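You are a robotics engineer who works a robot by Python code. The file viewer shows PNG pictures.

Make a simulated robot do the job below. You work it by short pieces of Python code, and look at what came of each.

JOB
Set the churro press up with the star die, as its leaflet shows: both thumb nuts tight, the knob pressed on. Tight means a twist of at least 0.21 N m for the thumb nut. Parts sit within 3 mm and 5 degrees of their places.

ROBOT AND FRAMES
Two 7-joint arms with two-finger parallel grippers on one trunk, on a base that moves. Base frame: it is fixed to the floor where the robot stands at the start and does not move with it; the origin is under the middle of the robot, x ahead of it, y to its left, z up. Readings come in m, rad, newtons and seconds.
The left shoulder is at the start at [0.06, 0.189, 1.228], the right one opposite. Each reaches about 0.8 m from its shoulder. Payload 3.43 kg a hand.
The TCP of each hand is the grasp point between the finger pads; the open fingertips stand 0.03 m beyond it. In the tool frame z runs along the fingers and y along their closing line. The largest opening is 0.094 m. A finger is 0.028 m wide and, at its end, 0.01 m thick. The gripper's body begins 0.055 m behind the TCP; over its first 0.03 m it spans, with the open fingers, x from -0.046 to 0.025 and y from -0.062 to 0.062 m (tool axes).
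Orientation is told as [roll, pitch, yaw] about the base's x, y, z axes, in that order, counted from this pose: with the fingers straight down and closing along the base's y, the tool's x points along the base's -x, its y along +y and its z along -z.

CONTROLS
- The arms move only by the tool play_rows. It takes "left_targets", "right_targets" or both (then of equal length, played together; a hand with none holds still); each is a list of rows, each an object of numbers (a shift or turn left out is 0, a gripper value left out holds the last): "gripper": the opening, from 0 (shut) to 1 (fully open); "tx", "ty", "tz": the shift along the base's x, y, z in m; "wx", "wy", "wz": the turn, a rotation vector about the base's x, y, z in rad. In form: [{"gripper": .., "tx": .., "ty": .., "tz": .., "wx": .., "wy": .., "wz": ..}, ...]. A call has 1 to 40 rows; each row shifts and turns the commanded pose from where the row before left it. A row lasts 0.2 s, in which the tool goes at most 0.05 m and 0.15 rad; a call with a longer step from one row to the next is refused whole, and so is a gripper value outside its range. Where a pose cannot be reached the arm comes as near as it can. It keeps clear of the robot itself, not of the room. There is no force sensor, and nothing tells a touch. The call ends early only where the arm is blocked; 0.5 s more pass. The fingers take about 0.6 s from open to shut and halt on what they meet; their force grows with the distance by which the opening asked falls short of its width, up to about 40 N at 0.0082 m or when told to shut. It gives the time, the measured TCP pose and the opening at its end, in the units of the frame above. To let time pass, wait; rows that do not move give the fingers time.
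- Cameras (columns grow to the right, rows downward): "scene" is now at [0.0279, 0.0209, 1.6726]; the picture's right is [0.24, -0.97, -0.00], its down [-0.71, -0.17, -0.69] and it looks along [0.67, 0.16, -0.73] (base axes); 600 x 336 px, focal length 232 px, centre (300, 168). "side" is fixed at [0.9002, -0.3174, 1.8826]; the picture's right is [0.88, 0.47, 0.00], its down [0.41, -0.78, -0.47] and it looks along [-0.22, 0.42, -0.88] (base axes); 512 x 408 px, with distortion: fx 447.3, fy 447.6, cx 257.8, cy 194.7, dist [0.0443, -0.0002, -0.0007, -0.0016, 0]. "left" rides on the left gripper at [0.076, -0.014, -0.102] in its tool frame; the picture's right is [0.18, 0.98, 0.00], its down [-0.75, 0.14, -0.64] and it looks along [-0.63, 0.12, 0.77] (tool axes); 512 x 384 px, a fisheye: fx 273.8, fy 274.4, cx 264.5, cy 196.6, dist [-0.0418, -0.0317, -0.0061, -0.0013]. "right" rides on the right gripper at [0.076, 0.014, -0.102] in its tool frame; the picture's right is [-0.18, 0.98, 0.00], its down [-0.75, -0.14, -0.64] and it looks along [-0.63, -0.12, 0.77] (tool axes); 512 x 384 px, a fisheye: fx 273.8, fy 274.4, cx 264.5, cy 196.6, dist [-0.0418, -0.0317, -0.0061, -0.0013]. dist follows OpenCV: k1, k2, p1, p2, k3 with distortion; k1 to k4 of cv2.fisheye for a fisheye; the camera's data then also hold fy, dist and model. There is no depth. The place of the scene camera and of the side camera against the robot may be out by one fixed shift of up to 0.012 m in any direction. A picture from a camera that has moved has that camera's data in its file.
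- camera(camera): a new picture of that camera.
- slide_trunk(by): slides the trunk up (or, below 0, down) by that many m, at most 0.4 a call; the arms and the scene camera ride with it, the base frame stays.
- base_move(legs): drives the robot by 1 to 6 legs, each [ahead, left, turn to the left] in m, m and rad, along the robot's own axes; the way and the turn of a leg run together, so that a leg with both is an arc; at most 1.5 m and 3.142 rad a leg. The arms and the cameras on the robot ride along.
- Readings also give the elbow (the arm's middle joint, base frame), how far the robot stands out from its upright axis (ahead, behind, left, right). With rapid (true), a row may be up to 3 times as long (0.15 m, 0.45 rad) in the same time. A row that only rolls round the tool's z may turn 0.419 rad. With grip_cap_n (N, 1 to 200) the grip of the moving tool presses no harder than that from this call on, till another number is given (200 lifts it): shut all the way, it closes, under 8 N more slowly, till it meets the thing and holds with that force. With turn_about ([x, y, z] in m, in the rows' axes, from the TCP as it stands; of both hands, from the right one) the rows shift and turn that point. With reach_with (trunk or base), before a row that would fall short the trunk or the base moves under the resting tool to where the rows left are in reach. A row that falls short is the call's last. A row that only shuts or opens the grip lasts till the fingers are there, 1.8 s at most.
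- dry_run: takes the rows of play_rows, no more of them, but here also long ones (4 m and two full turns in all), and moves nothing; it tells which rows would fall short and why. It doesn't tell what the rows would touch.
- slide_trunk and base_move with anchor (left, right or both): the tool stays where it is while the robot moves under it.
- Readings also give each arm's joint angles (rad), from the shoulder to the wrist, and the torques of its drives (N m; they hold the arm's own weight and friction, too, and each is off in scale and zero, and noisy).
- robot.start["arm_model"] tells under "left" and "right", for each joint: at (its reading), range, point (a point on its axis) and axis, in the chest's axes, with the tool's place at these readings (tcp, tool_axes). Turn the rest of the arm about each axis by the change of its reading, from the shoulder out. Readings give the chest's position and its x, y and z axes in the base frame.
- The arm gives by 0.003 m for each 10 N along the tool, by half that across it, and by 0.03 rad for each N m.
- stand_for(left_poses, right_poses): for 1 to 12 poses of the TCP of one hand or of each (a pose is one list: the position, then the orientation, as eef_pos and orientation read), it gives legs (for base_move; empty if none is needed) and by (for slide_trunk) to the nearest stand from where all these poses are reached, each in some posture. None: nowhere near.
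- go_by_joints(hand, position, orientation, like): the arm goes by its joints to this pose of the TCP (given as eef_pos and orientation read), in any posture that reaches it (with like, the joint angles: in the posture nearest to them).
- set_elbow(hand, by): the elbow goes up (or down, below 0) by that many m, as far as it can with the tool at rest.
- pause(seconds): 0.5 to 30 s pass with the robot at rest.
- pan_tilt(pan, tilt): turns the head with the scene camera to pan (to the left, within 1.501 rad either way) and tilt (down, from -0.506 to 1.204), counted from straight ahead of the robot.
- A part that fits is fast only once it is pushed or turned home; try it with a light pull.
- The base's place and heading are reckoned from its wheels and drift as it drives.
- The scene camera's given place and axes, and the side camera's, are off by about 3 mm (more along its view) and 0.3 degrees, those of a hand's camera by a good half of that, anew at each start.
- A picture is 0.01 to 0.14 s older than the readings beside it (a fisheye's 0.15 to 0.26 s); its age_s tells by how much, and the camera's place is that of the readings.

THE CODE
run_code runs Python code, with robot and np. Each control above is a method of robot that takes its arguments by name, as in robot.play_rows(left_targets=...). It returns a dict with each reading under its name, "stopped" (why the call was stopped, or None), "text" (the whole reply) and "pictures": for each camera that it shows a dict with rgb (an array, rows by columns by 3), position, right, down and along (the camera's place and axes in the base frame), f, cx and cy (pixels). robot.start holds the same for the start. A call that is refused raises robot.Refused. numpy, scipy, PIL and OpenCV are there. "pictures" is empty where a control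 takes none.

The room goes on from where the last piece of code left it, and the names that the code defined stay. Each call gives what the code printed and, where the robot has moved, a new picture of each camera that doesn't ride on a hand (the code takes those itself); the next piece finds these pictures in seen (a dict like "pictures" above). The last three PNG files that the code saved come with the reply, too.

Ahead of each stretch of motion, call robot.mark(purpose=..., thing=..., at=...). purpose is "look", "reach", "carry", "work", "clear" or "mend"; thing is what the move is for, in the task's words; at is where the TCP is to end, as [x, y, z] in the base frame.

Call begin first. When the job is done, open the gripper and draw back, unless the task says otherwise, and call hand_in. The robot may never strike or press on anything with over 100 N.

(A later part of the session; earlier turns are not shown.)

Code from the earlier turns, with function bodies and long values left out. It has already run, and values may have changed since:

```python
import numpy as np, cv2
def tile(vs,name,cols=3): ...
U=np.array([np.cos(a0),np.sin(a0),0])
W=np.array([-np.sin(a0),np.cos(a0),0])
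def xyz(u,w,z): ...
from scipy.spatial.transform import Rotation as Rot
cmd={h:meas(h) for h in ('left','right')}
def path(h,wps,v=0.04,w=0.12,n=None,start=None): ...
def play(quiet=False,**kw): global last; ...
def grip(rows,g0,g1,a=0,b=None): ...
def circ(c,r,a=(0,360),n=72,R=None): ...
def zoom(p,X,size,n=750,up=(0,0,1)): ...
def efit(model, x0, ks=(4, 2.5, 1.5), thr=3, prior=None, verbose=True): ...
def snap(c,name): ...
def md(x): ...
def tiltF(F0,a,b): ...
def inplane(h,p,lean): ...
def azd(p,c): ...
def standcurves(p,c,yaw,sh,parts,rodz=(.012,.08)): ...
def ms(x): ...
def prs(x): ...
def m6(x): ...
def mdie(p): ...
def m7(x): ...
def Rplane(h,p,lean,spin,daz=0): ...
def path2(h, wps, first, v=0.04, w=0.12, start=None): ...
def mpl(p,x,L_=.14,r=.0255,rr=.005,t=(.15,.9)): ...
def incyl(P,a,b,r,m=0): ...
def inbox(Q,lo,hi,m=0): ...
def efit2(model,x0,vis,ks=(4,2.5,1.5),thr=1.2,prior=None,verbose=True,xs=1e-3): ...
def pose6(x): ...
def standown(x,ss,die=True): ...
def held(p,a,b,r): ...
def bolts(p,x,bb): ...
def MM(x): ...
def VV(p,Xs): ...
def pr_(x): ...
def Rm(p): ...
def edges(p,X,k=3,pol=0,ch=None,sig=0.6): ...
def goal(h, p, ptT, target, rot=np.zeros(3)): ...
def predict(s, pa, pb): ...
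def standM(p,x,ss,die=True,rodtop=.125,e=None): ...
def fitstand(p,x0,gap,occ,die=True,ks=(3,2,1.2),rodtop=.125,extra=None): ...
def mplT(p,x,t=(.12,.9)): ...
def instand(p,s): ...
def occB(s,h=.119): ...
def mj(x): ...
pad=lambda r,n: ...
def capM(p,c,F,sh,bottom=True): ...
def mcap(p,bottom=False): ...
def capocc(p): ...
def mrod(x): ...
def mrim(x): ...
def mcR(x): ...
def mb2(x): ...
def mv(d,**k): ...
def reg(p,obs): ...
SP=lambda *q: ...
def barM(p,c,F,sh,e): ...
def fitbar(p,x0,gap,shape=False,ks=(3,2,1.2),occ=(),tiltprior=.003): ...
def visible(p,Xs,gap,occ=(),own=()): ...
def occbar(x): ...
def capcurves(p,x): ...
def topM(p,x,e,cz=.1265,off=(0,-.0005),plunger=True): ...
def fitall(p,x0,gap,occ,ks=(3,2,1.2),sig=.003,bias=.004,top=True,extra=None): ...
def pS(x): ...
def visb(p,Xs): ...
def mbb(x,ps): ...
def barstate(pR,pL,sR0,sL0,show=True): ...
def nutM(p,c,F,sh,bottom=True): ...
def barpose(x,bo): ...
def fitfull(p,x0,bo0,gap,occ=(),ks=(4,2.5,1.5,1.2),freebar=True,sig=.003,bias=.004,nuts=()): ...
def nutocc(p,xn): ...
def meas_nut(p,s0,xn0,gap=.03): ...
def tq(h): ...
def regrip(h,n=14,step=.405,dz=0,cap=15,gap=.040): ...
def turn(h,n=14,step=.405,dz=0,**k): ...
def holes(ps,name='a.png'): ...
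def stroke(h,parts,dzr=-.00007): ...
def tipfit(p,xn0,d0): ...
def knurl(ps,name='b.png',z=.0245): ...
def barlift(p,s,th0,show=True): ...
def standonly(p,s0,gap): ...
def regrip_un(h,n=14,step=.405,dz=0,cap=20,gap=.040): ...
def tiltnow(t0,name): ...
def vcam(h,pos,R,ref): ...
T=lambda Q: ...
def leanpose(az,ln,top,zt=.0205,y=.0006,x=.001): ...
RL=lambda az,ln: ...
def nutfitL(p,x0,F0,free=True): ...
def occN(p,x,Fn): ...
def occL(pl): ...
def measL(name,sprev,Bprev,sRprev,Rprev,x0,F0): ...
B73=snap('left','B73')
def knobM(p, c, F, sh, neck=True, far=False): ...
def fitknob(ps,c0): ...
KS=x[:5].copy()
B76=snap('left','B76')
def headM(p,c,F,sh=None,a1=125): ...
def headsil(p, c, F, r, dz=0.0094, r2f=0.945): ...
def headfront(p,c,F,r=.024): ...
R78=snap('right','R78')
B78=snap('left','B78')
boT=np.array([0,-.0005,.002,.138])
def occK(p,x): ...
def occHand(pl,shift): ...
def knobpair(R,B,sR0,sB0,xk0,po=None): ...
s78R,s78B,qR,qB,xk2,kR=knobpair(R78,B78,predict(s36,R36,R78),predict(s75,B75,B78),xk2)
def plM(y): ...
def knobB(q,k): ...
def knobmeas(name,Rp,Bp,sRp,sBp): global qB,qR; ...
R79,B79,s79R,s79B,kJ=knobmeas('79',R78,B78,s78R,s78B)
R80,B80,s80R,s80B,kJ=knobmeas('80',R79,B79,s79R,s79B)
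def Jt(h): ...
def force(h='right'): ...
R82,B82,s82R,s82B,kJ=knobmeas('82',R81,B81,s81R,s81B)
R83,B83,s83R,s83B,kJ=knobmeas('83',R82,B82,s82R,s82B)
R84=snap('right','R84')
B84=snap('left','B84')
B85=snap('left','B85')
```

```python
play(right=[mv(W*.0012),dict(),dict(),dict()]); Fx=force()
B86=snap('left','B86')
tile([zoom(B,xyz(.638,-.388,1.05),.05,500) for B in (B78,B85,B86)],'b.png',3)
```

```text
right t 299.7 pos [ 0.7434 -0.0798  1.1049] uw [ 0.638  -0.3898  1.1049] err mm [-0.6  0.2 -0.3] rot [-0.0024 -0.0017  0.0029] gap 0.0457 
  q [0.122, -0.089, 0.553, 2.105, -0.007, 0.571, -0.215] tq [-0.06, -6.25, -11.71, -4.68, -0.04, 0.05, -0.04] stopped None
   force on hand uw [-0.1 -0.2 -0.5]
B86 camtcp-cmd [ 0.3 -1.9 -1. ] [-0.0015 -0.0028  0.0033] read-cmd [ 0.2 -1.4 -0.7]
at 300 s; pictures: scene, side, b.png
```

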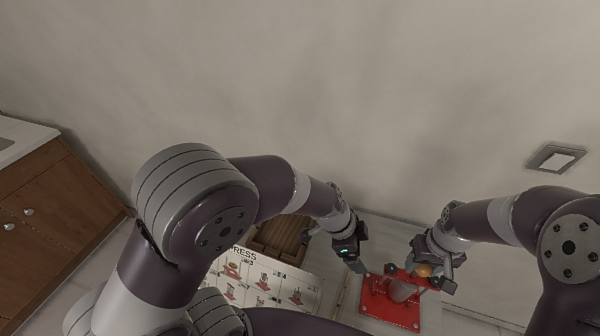

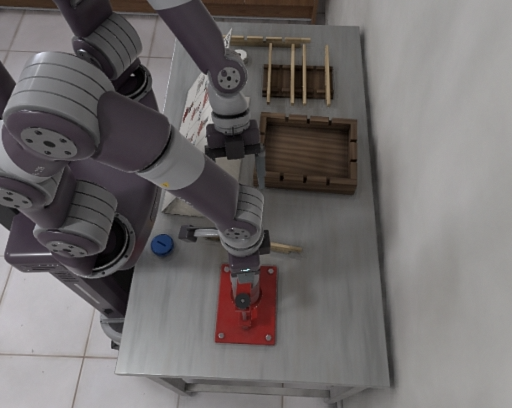

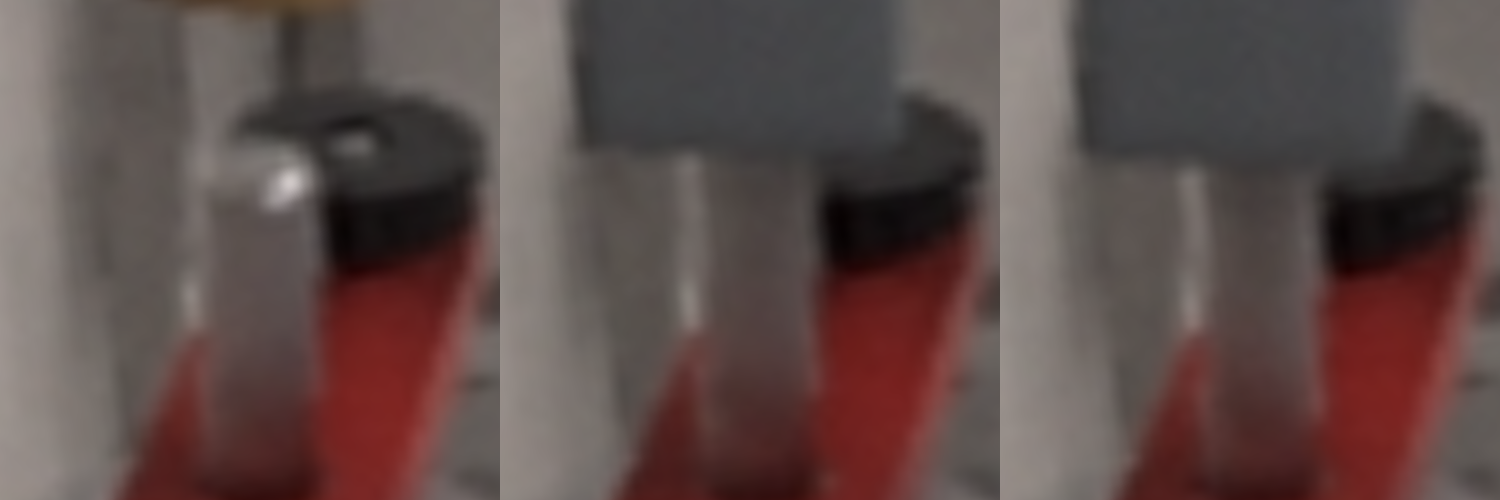

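```python
play(right=[mv([0,0,-.006]),mv([0,0,-.008]),mv([0,0,-.007]),mv([0,0,-.003]),mv([0,0,-.0015]),dict(),dict()]); Fx=force()
B87=snap('left','B87'); R87=snap('right','R87')
tile([zoom(B,xyz(.638,-.388,1.06),.10,750) for B in (B83,B87)],'a.png',2)
```

```text
right t 301.2 pos [ 0.7439 -0.079   1.0827] uw [ 0.6388 -0.3893  1.0827] err mm [-0.1  1.   3. ] rot [-0.0052 -0.0013  0.0029] gap 0.0457 
  q [0.119, -0.042, 0.595, 2.093, -0.01, 0.496, -0.208] tq [-0.27, -5.69, -10.09, -3.76, 0.09, -0.39, -0.03] stopped None
   force on hand uw [-1.  -1.1  4.9]
B87 camtcp-cmd [-0.5 -3.  -1. ] [-0.0009 -0.0037  0.0037] read-cmd [-0.9 -1.7 -0.9]
R87 camtcp-cmd [0.2 0.6 2. ] [-0.0032 -0.0025  0.0043] read-cmd [-0.1  1.   3. ]
at 301 s; pictures: scene, side, a.png
```

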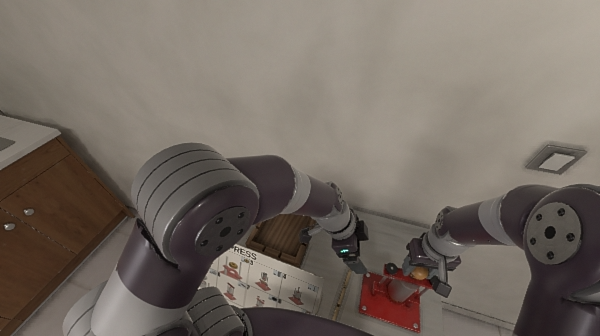

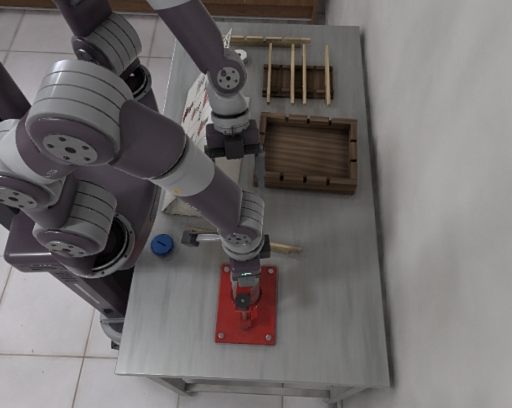

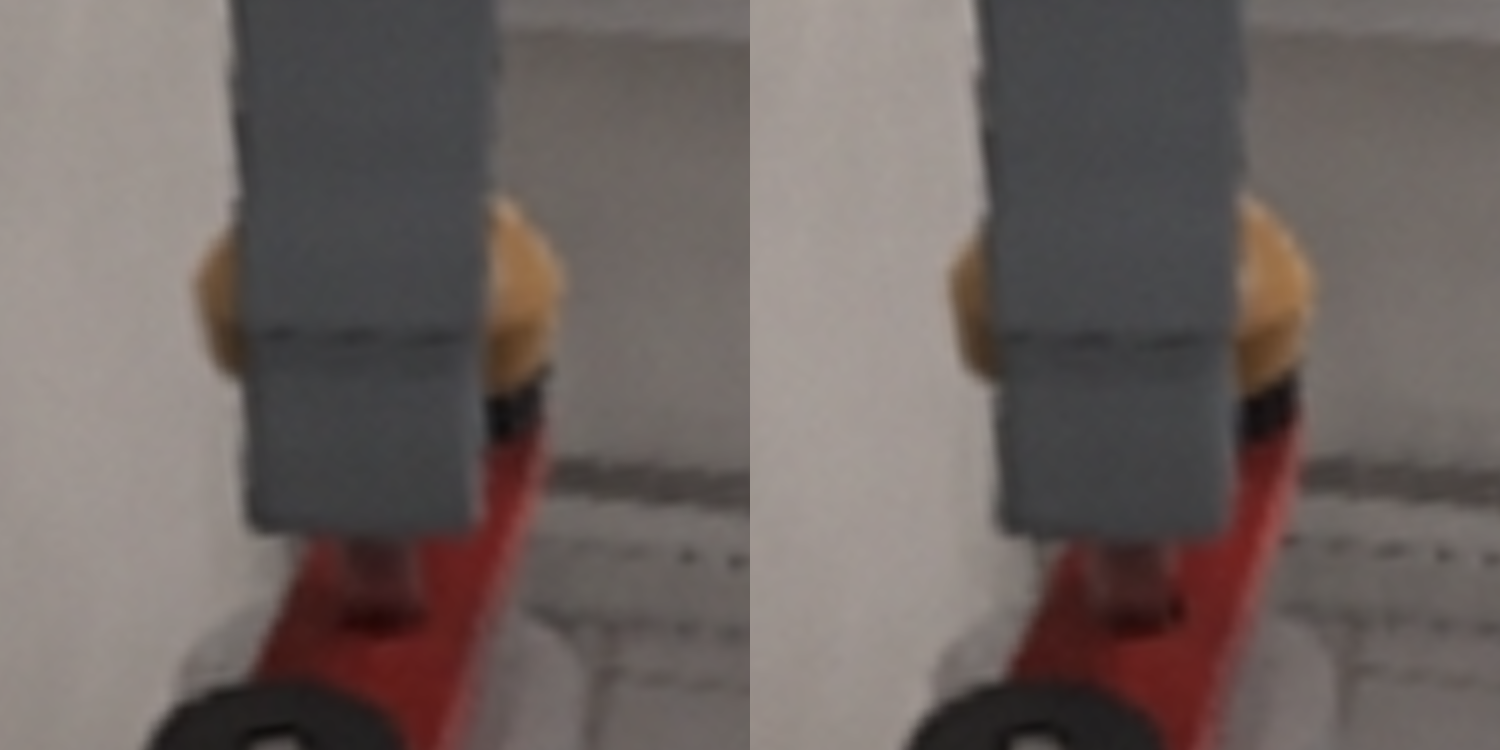

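```python
p0,Rr=cmd['right']
endR=xyz(.625,-.43,1.20)
robot.mark(purpose='clear',thing='knob',at=list(endR))
rows=[dict(gripper=.064/.094)]+path('right',[(p0+[0,0,.06],Rr),(endR,Rr)],v=.035)
grip(rows,.064,.085,3,6)
play(right=rows+[dict(),dict(),dict()],grip_cap_n=200)
R88=snap('right','R88'); B88=snap('left','B88'); Sd88=snap('side','Sd88'); Sc88=snap('scene','Sc88')
tile([zoom(R88,xyz(.638,-.392,1.02),.22,750),zoom(B88,xyz(.638,-.388,1.0),.27,750)],'a.png',2)
tile([zoom(B,xyz(.637,-.332,1.032),.05,500) for B in (B73,B76,B88)],'b.png',3)
tile([zoom(Sd88,xyz(.638,-.39,.98),.35,700),zoom(Sc88,xyz(.638,-.39,.98),.35,700)],'c.png',2)
```

```text
right t 303.6 pos [ 0.7465 -0.1218  1.1983] uw [ 0.6228 -0.4291  1.1983] err mm [-2.3 -0.1 -1.7] rot [-0.0052 -0.0013  0.0029] gap 0.0843 
  q [0.274, -0.223, 0.377, 2.103, -0.009, 0.883, -0.367] tq [-0.34, -3.9, -10.36, -5.77, -0.18, 0.01, 0.03] stopped None
R88 camtcp-cmd [-0.5  0.7 -0.7] [-0.0028 -0.004   0.0049] read-cmd [-2.3 -0.1 -1.7]
B88 camtcp-cmd [-0.1 -3.  -0.9] [-0.0011 -0.0035  0.0038] read-cmd [-0.5 -1.6 -0.8]
at 304 s; pictures: scene, side, a.png, b.png, c.png
```

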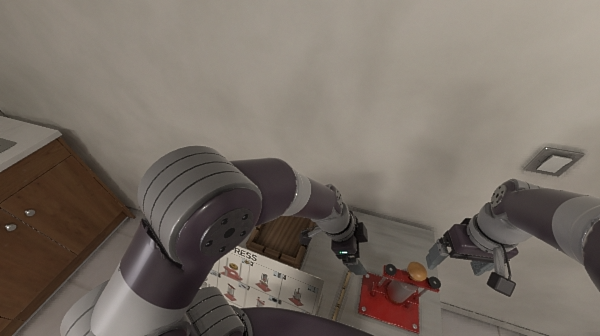

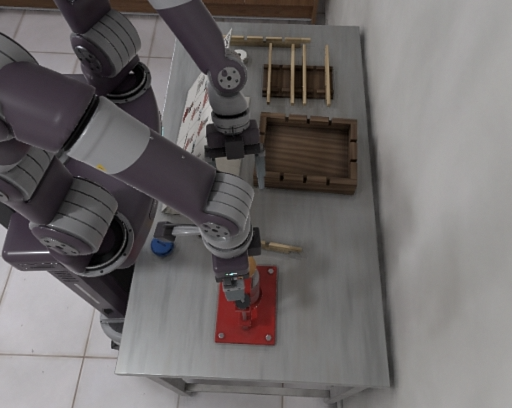

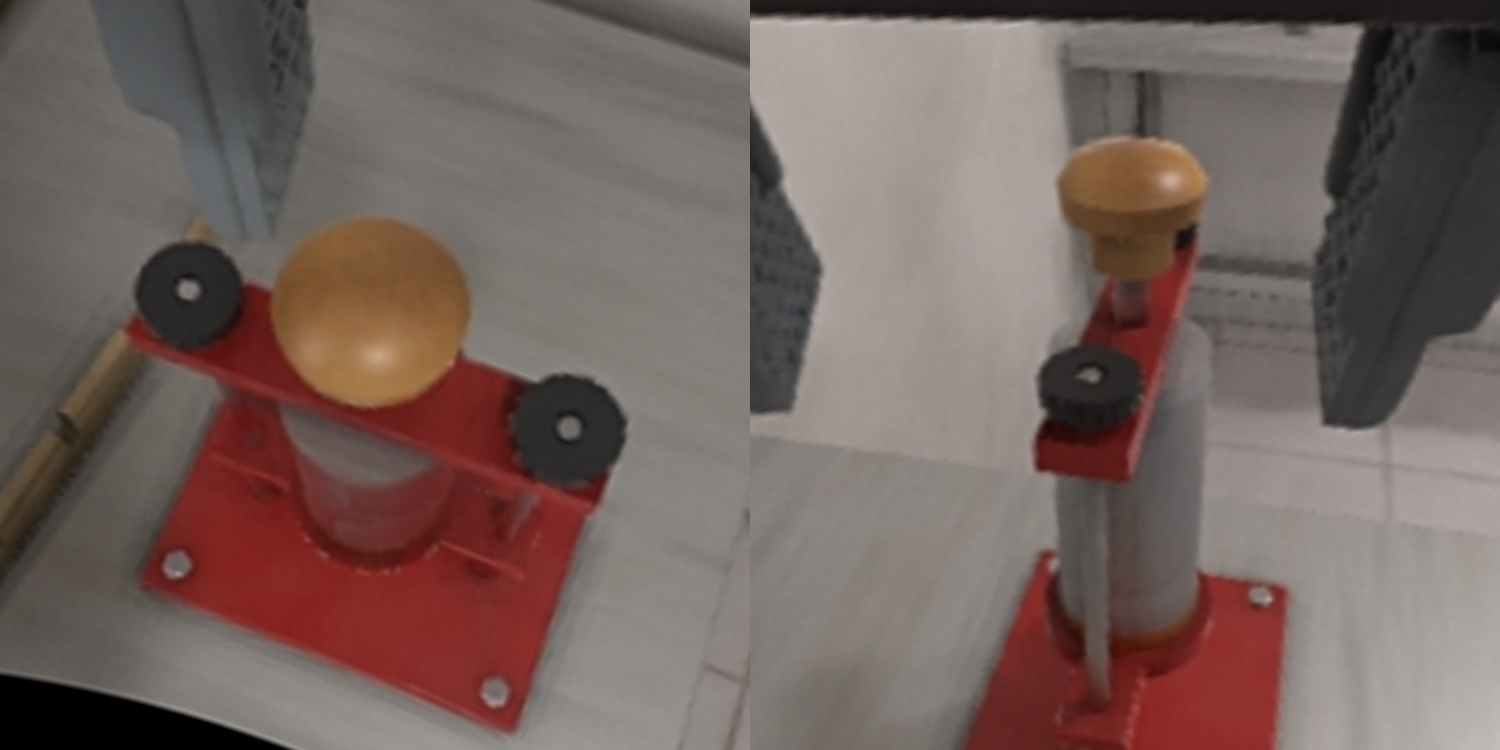

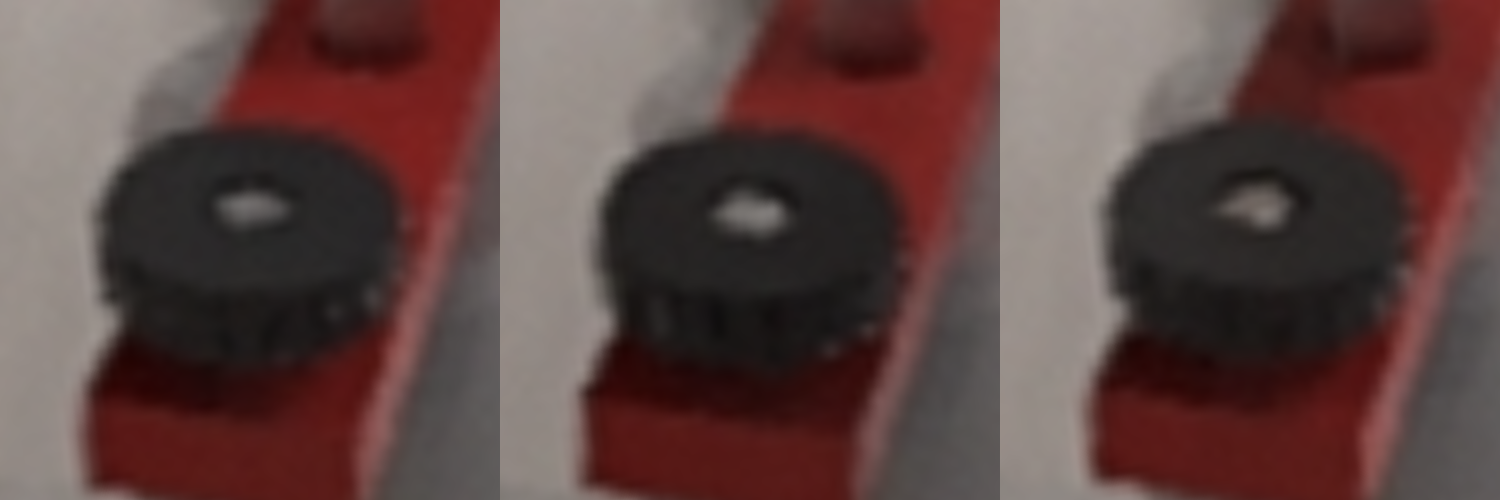

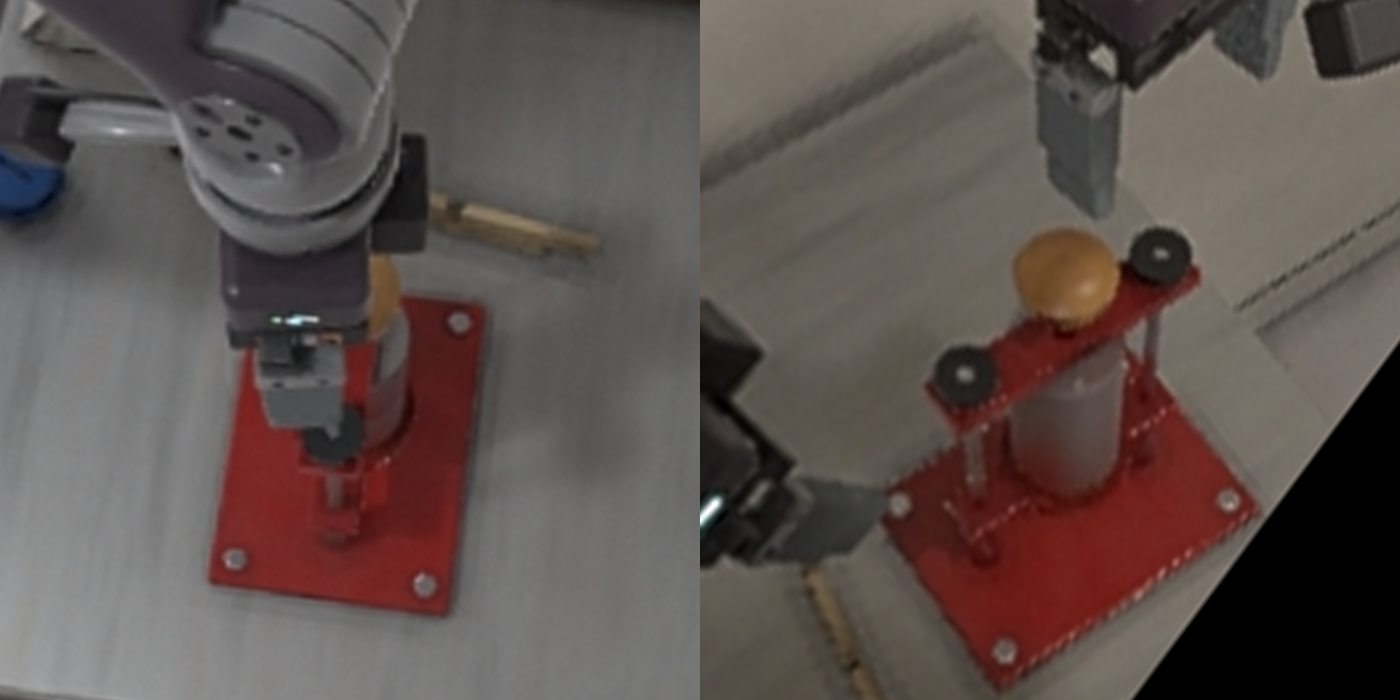

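```python
def nutdepth(p,s,sy):
    q=instand(p,s); c0=np.array([0,sy*.056,.1512]); e=q['position']-c0; a=np.degrees(np.arctan2(e[1],e[0]))
    x=efit(lambda x:[(q,circ(np.r_[x[:2],c0[2]],x[2],(a+100,a+260),36),0),(q,circ(np.r_[x[:2],c0[2]-.009],x[2],(a-50,a+50),20),0)],np.r_[c0[:2],.0151],ks=(2,1.2),thr=2,verbose=False)
    c=np.r_[x[:2],c0[2]]; v=zoom(q,c,.012,120); im=v['rgb'].astype(float).mean(2); m=np.clip(im-(im.max()+np.median(im))/2,0,None)
    m=(m>0)*1.; yy,xx=np.mgrid[:120,:120]; dy=((m*yy).sum()/m.sum()-59.5)*.1
    return dy/np.sin(np.arctan2(np.hypot(e[0],e[1]),e[2])),zoom(q,c,.04,300)
vs=[]
s87R=fitfull(R87,predict(s83R,R83,R87),boT,.046,occK(R87,xk2-[0,0,.004]),ks=(3,2,1.2),nuts=(-1,1))[0]
for n,p,s_ in [('78',R78,s78R),('80',R80,s80R),('83',R83,s83R),('87',R87,s87R)]:
    (dl,vl),(dr,vr)=nutdepth(p,s_,1),nutdepth(p,s_,-1); print(n,'tip below top mm: left',round(dl,2),'right',round(dr,2)); vs+=[vl,vr]
tile(vs[0::2]+vs[1::2],'a.png',4)
s88,bo88,_=fitfull(B88,predict(s83B,B83,B88),boT,.08,[(xyz(.637,-.388,1.044),xyz(.637,-.388,1.083),.026)],ks=(3,2,1.2),nuts=(-1,1))
q=instand(B88,s88)
def kn3(x):
    F=Rot.from_rotvec([0,x[2],0]).as_matrix(); c=np.array([x[0],0,x[1]]); return knobM(q,c,F,KS*.024/.0235)
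print('knob bottom x,z,tilt',efit(kn3,[0,.160,0],ks=(2,1.2),thr=2))
tile([robot.start['pictures']['side'],Sd88],'b.png',2)
```

```text
rms 0.39 med 0.2 n 456
stand [ 0.6359 -0.3923  0.8867] [-0.0016  0.0021  0.0122] bar [-0.0002 -0.0004  0.0064  0.1378] top [ 0.6362 -0.3922  1.0367]
78 tip below top mm: left 0.5 right 0.93
80 tip below top mm: left 0.51 right 1.21
83 tip below top mm: left 0.6 right 1.36
87 tip below top mm: left 0.47 right 1.31
rms 0.38 med 0.18 n 421
stand [ 0.6368 -0.3883  0.8851] [0.005  0.0041 0.0088] bar [-0.0003 -0.0005  0.0035  0.1376] top [ 0.637  -0.3892  1.0351]
fit [-0.001   0.1605  0.01  ] rms px 0.37 n 103 sd mm [0.26 0.07 6.53]
knob bottom x,z,tilt [-0.001   0.1605  0.01  ]
at 304 s; pictures: a.png, b.png
```

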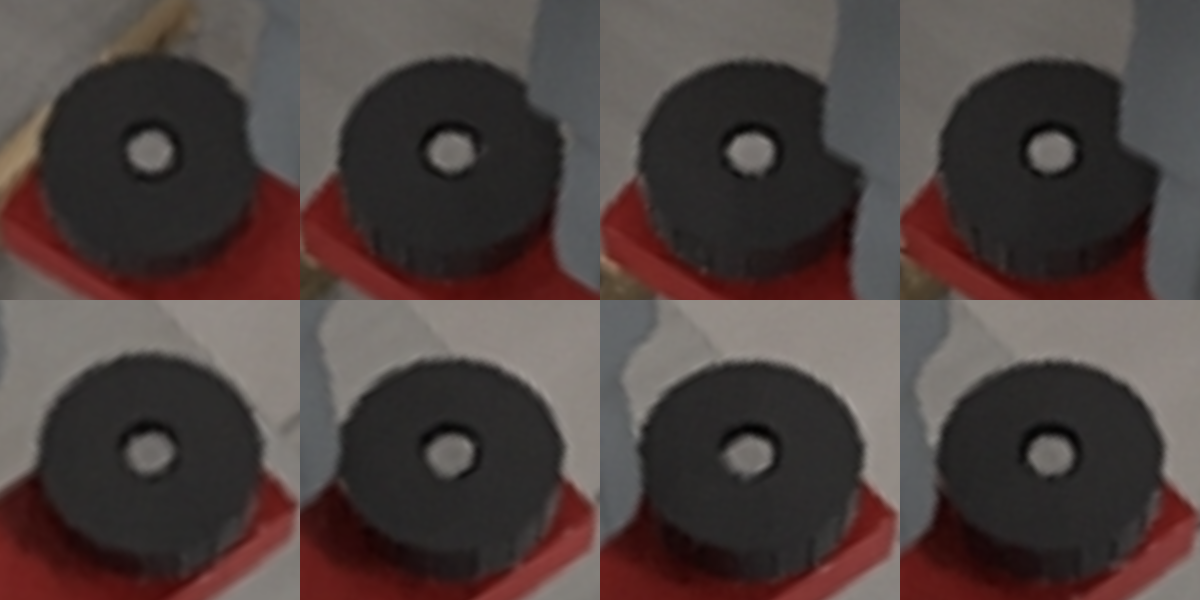

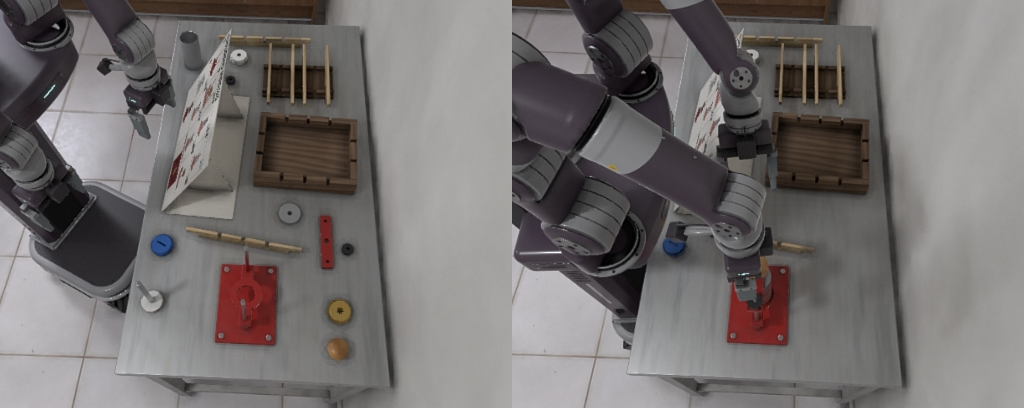

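```python
last=robot.pause(seconds=5)
R89=snap('right','R89'); B89=snap('left','B89')
def st(v):
    v=dict(v); v['rgb']=(np.clip(v['rgb']/110.,0,1)**.8*255).astype(np.uint8); return v
vs=[]
for p in (R83,R87): vs.append(st(zoom(instand(p,s83R if p is R83 else s87R),np.array([0,-.056,.147]),.042,375)))
for p in (R88,R89): vs.append(st(zoom(p,xyz(.638,-.448,1.034),.042,375)))
for p in (R83,R87): vs.append(st(zoom(instand(p,s83R if p is R83 else s87R),np.array([0,.056,.147]),.042,375)))
for p in (B88,B89): vs.append(st(zoom(p,xyz(.637,-.332,1.032),.042,375)))
tile(vs,'a.png',4)
```

```text
R89 camtcp-cmd [-0.3  0.6 -0.8] [-0.0031 -0.0039  0.0048] read-cmd [-2.2 -0.1 -1.8]
B89 camtcp-cmd [-0. -3. -1.] [-0.001  -0.0033  0.0038] read-cmd [-0.4 -1.6 -0.9]
at 309 s; pictures: scene, side, a.png
```

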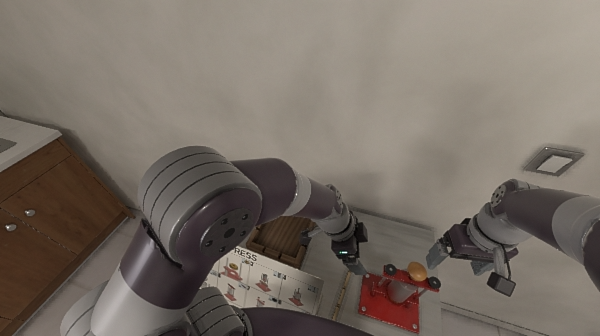

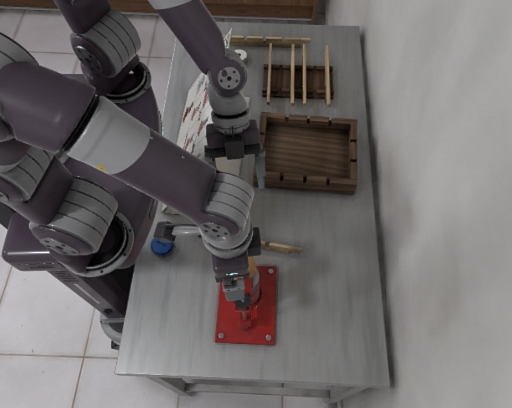

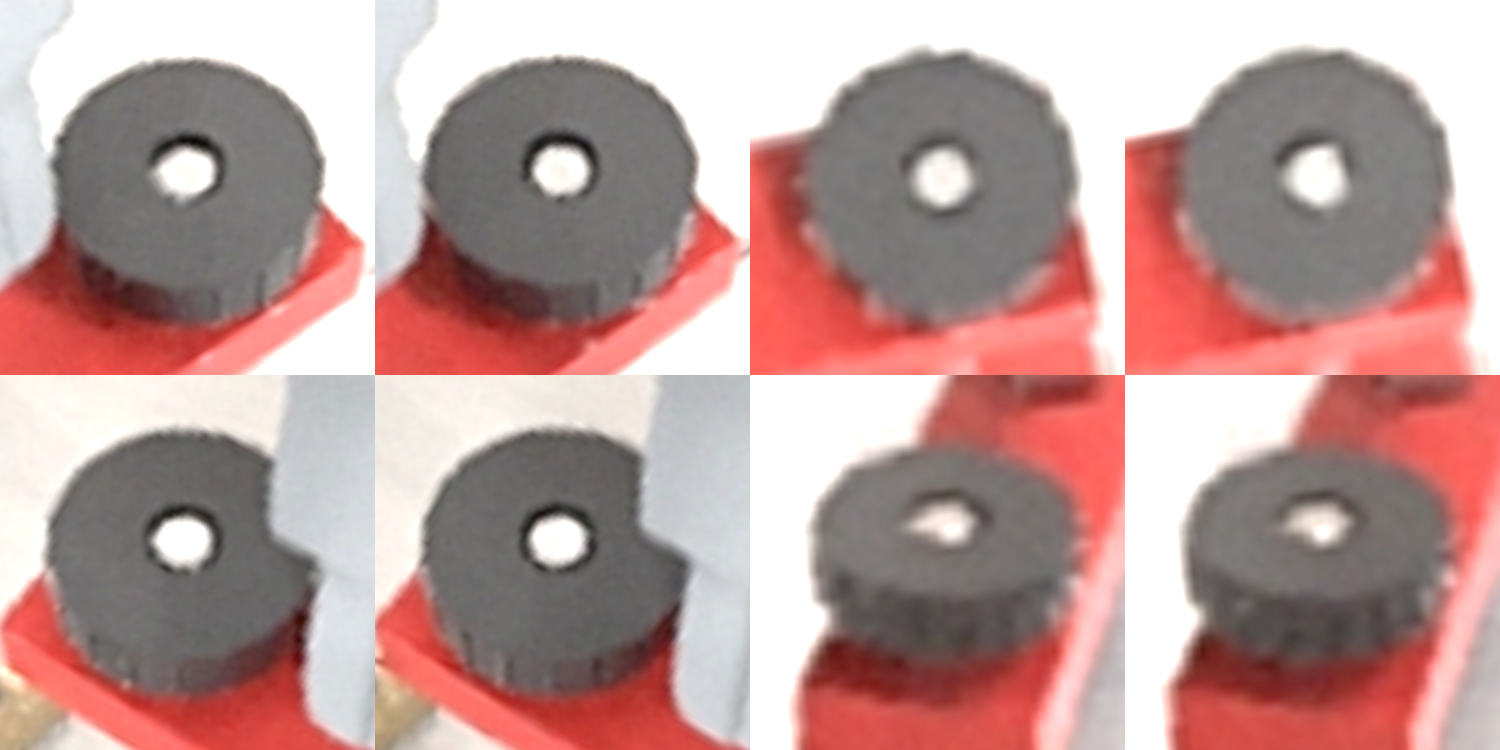

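Request:
hand_in()

```text
Handed in.
```

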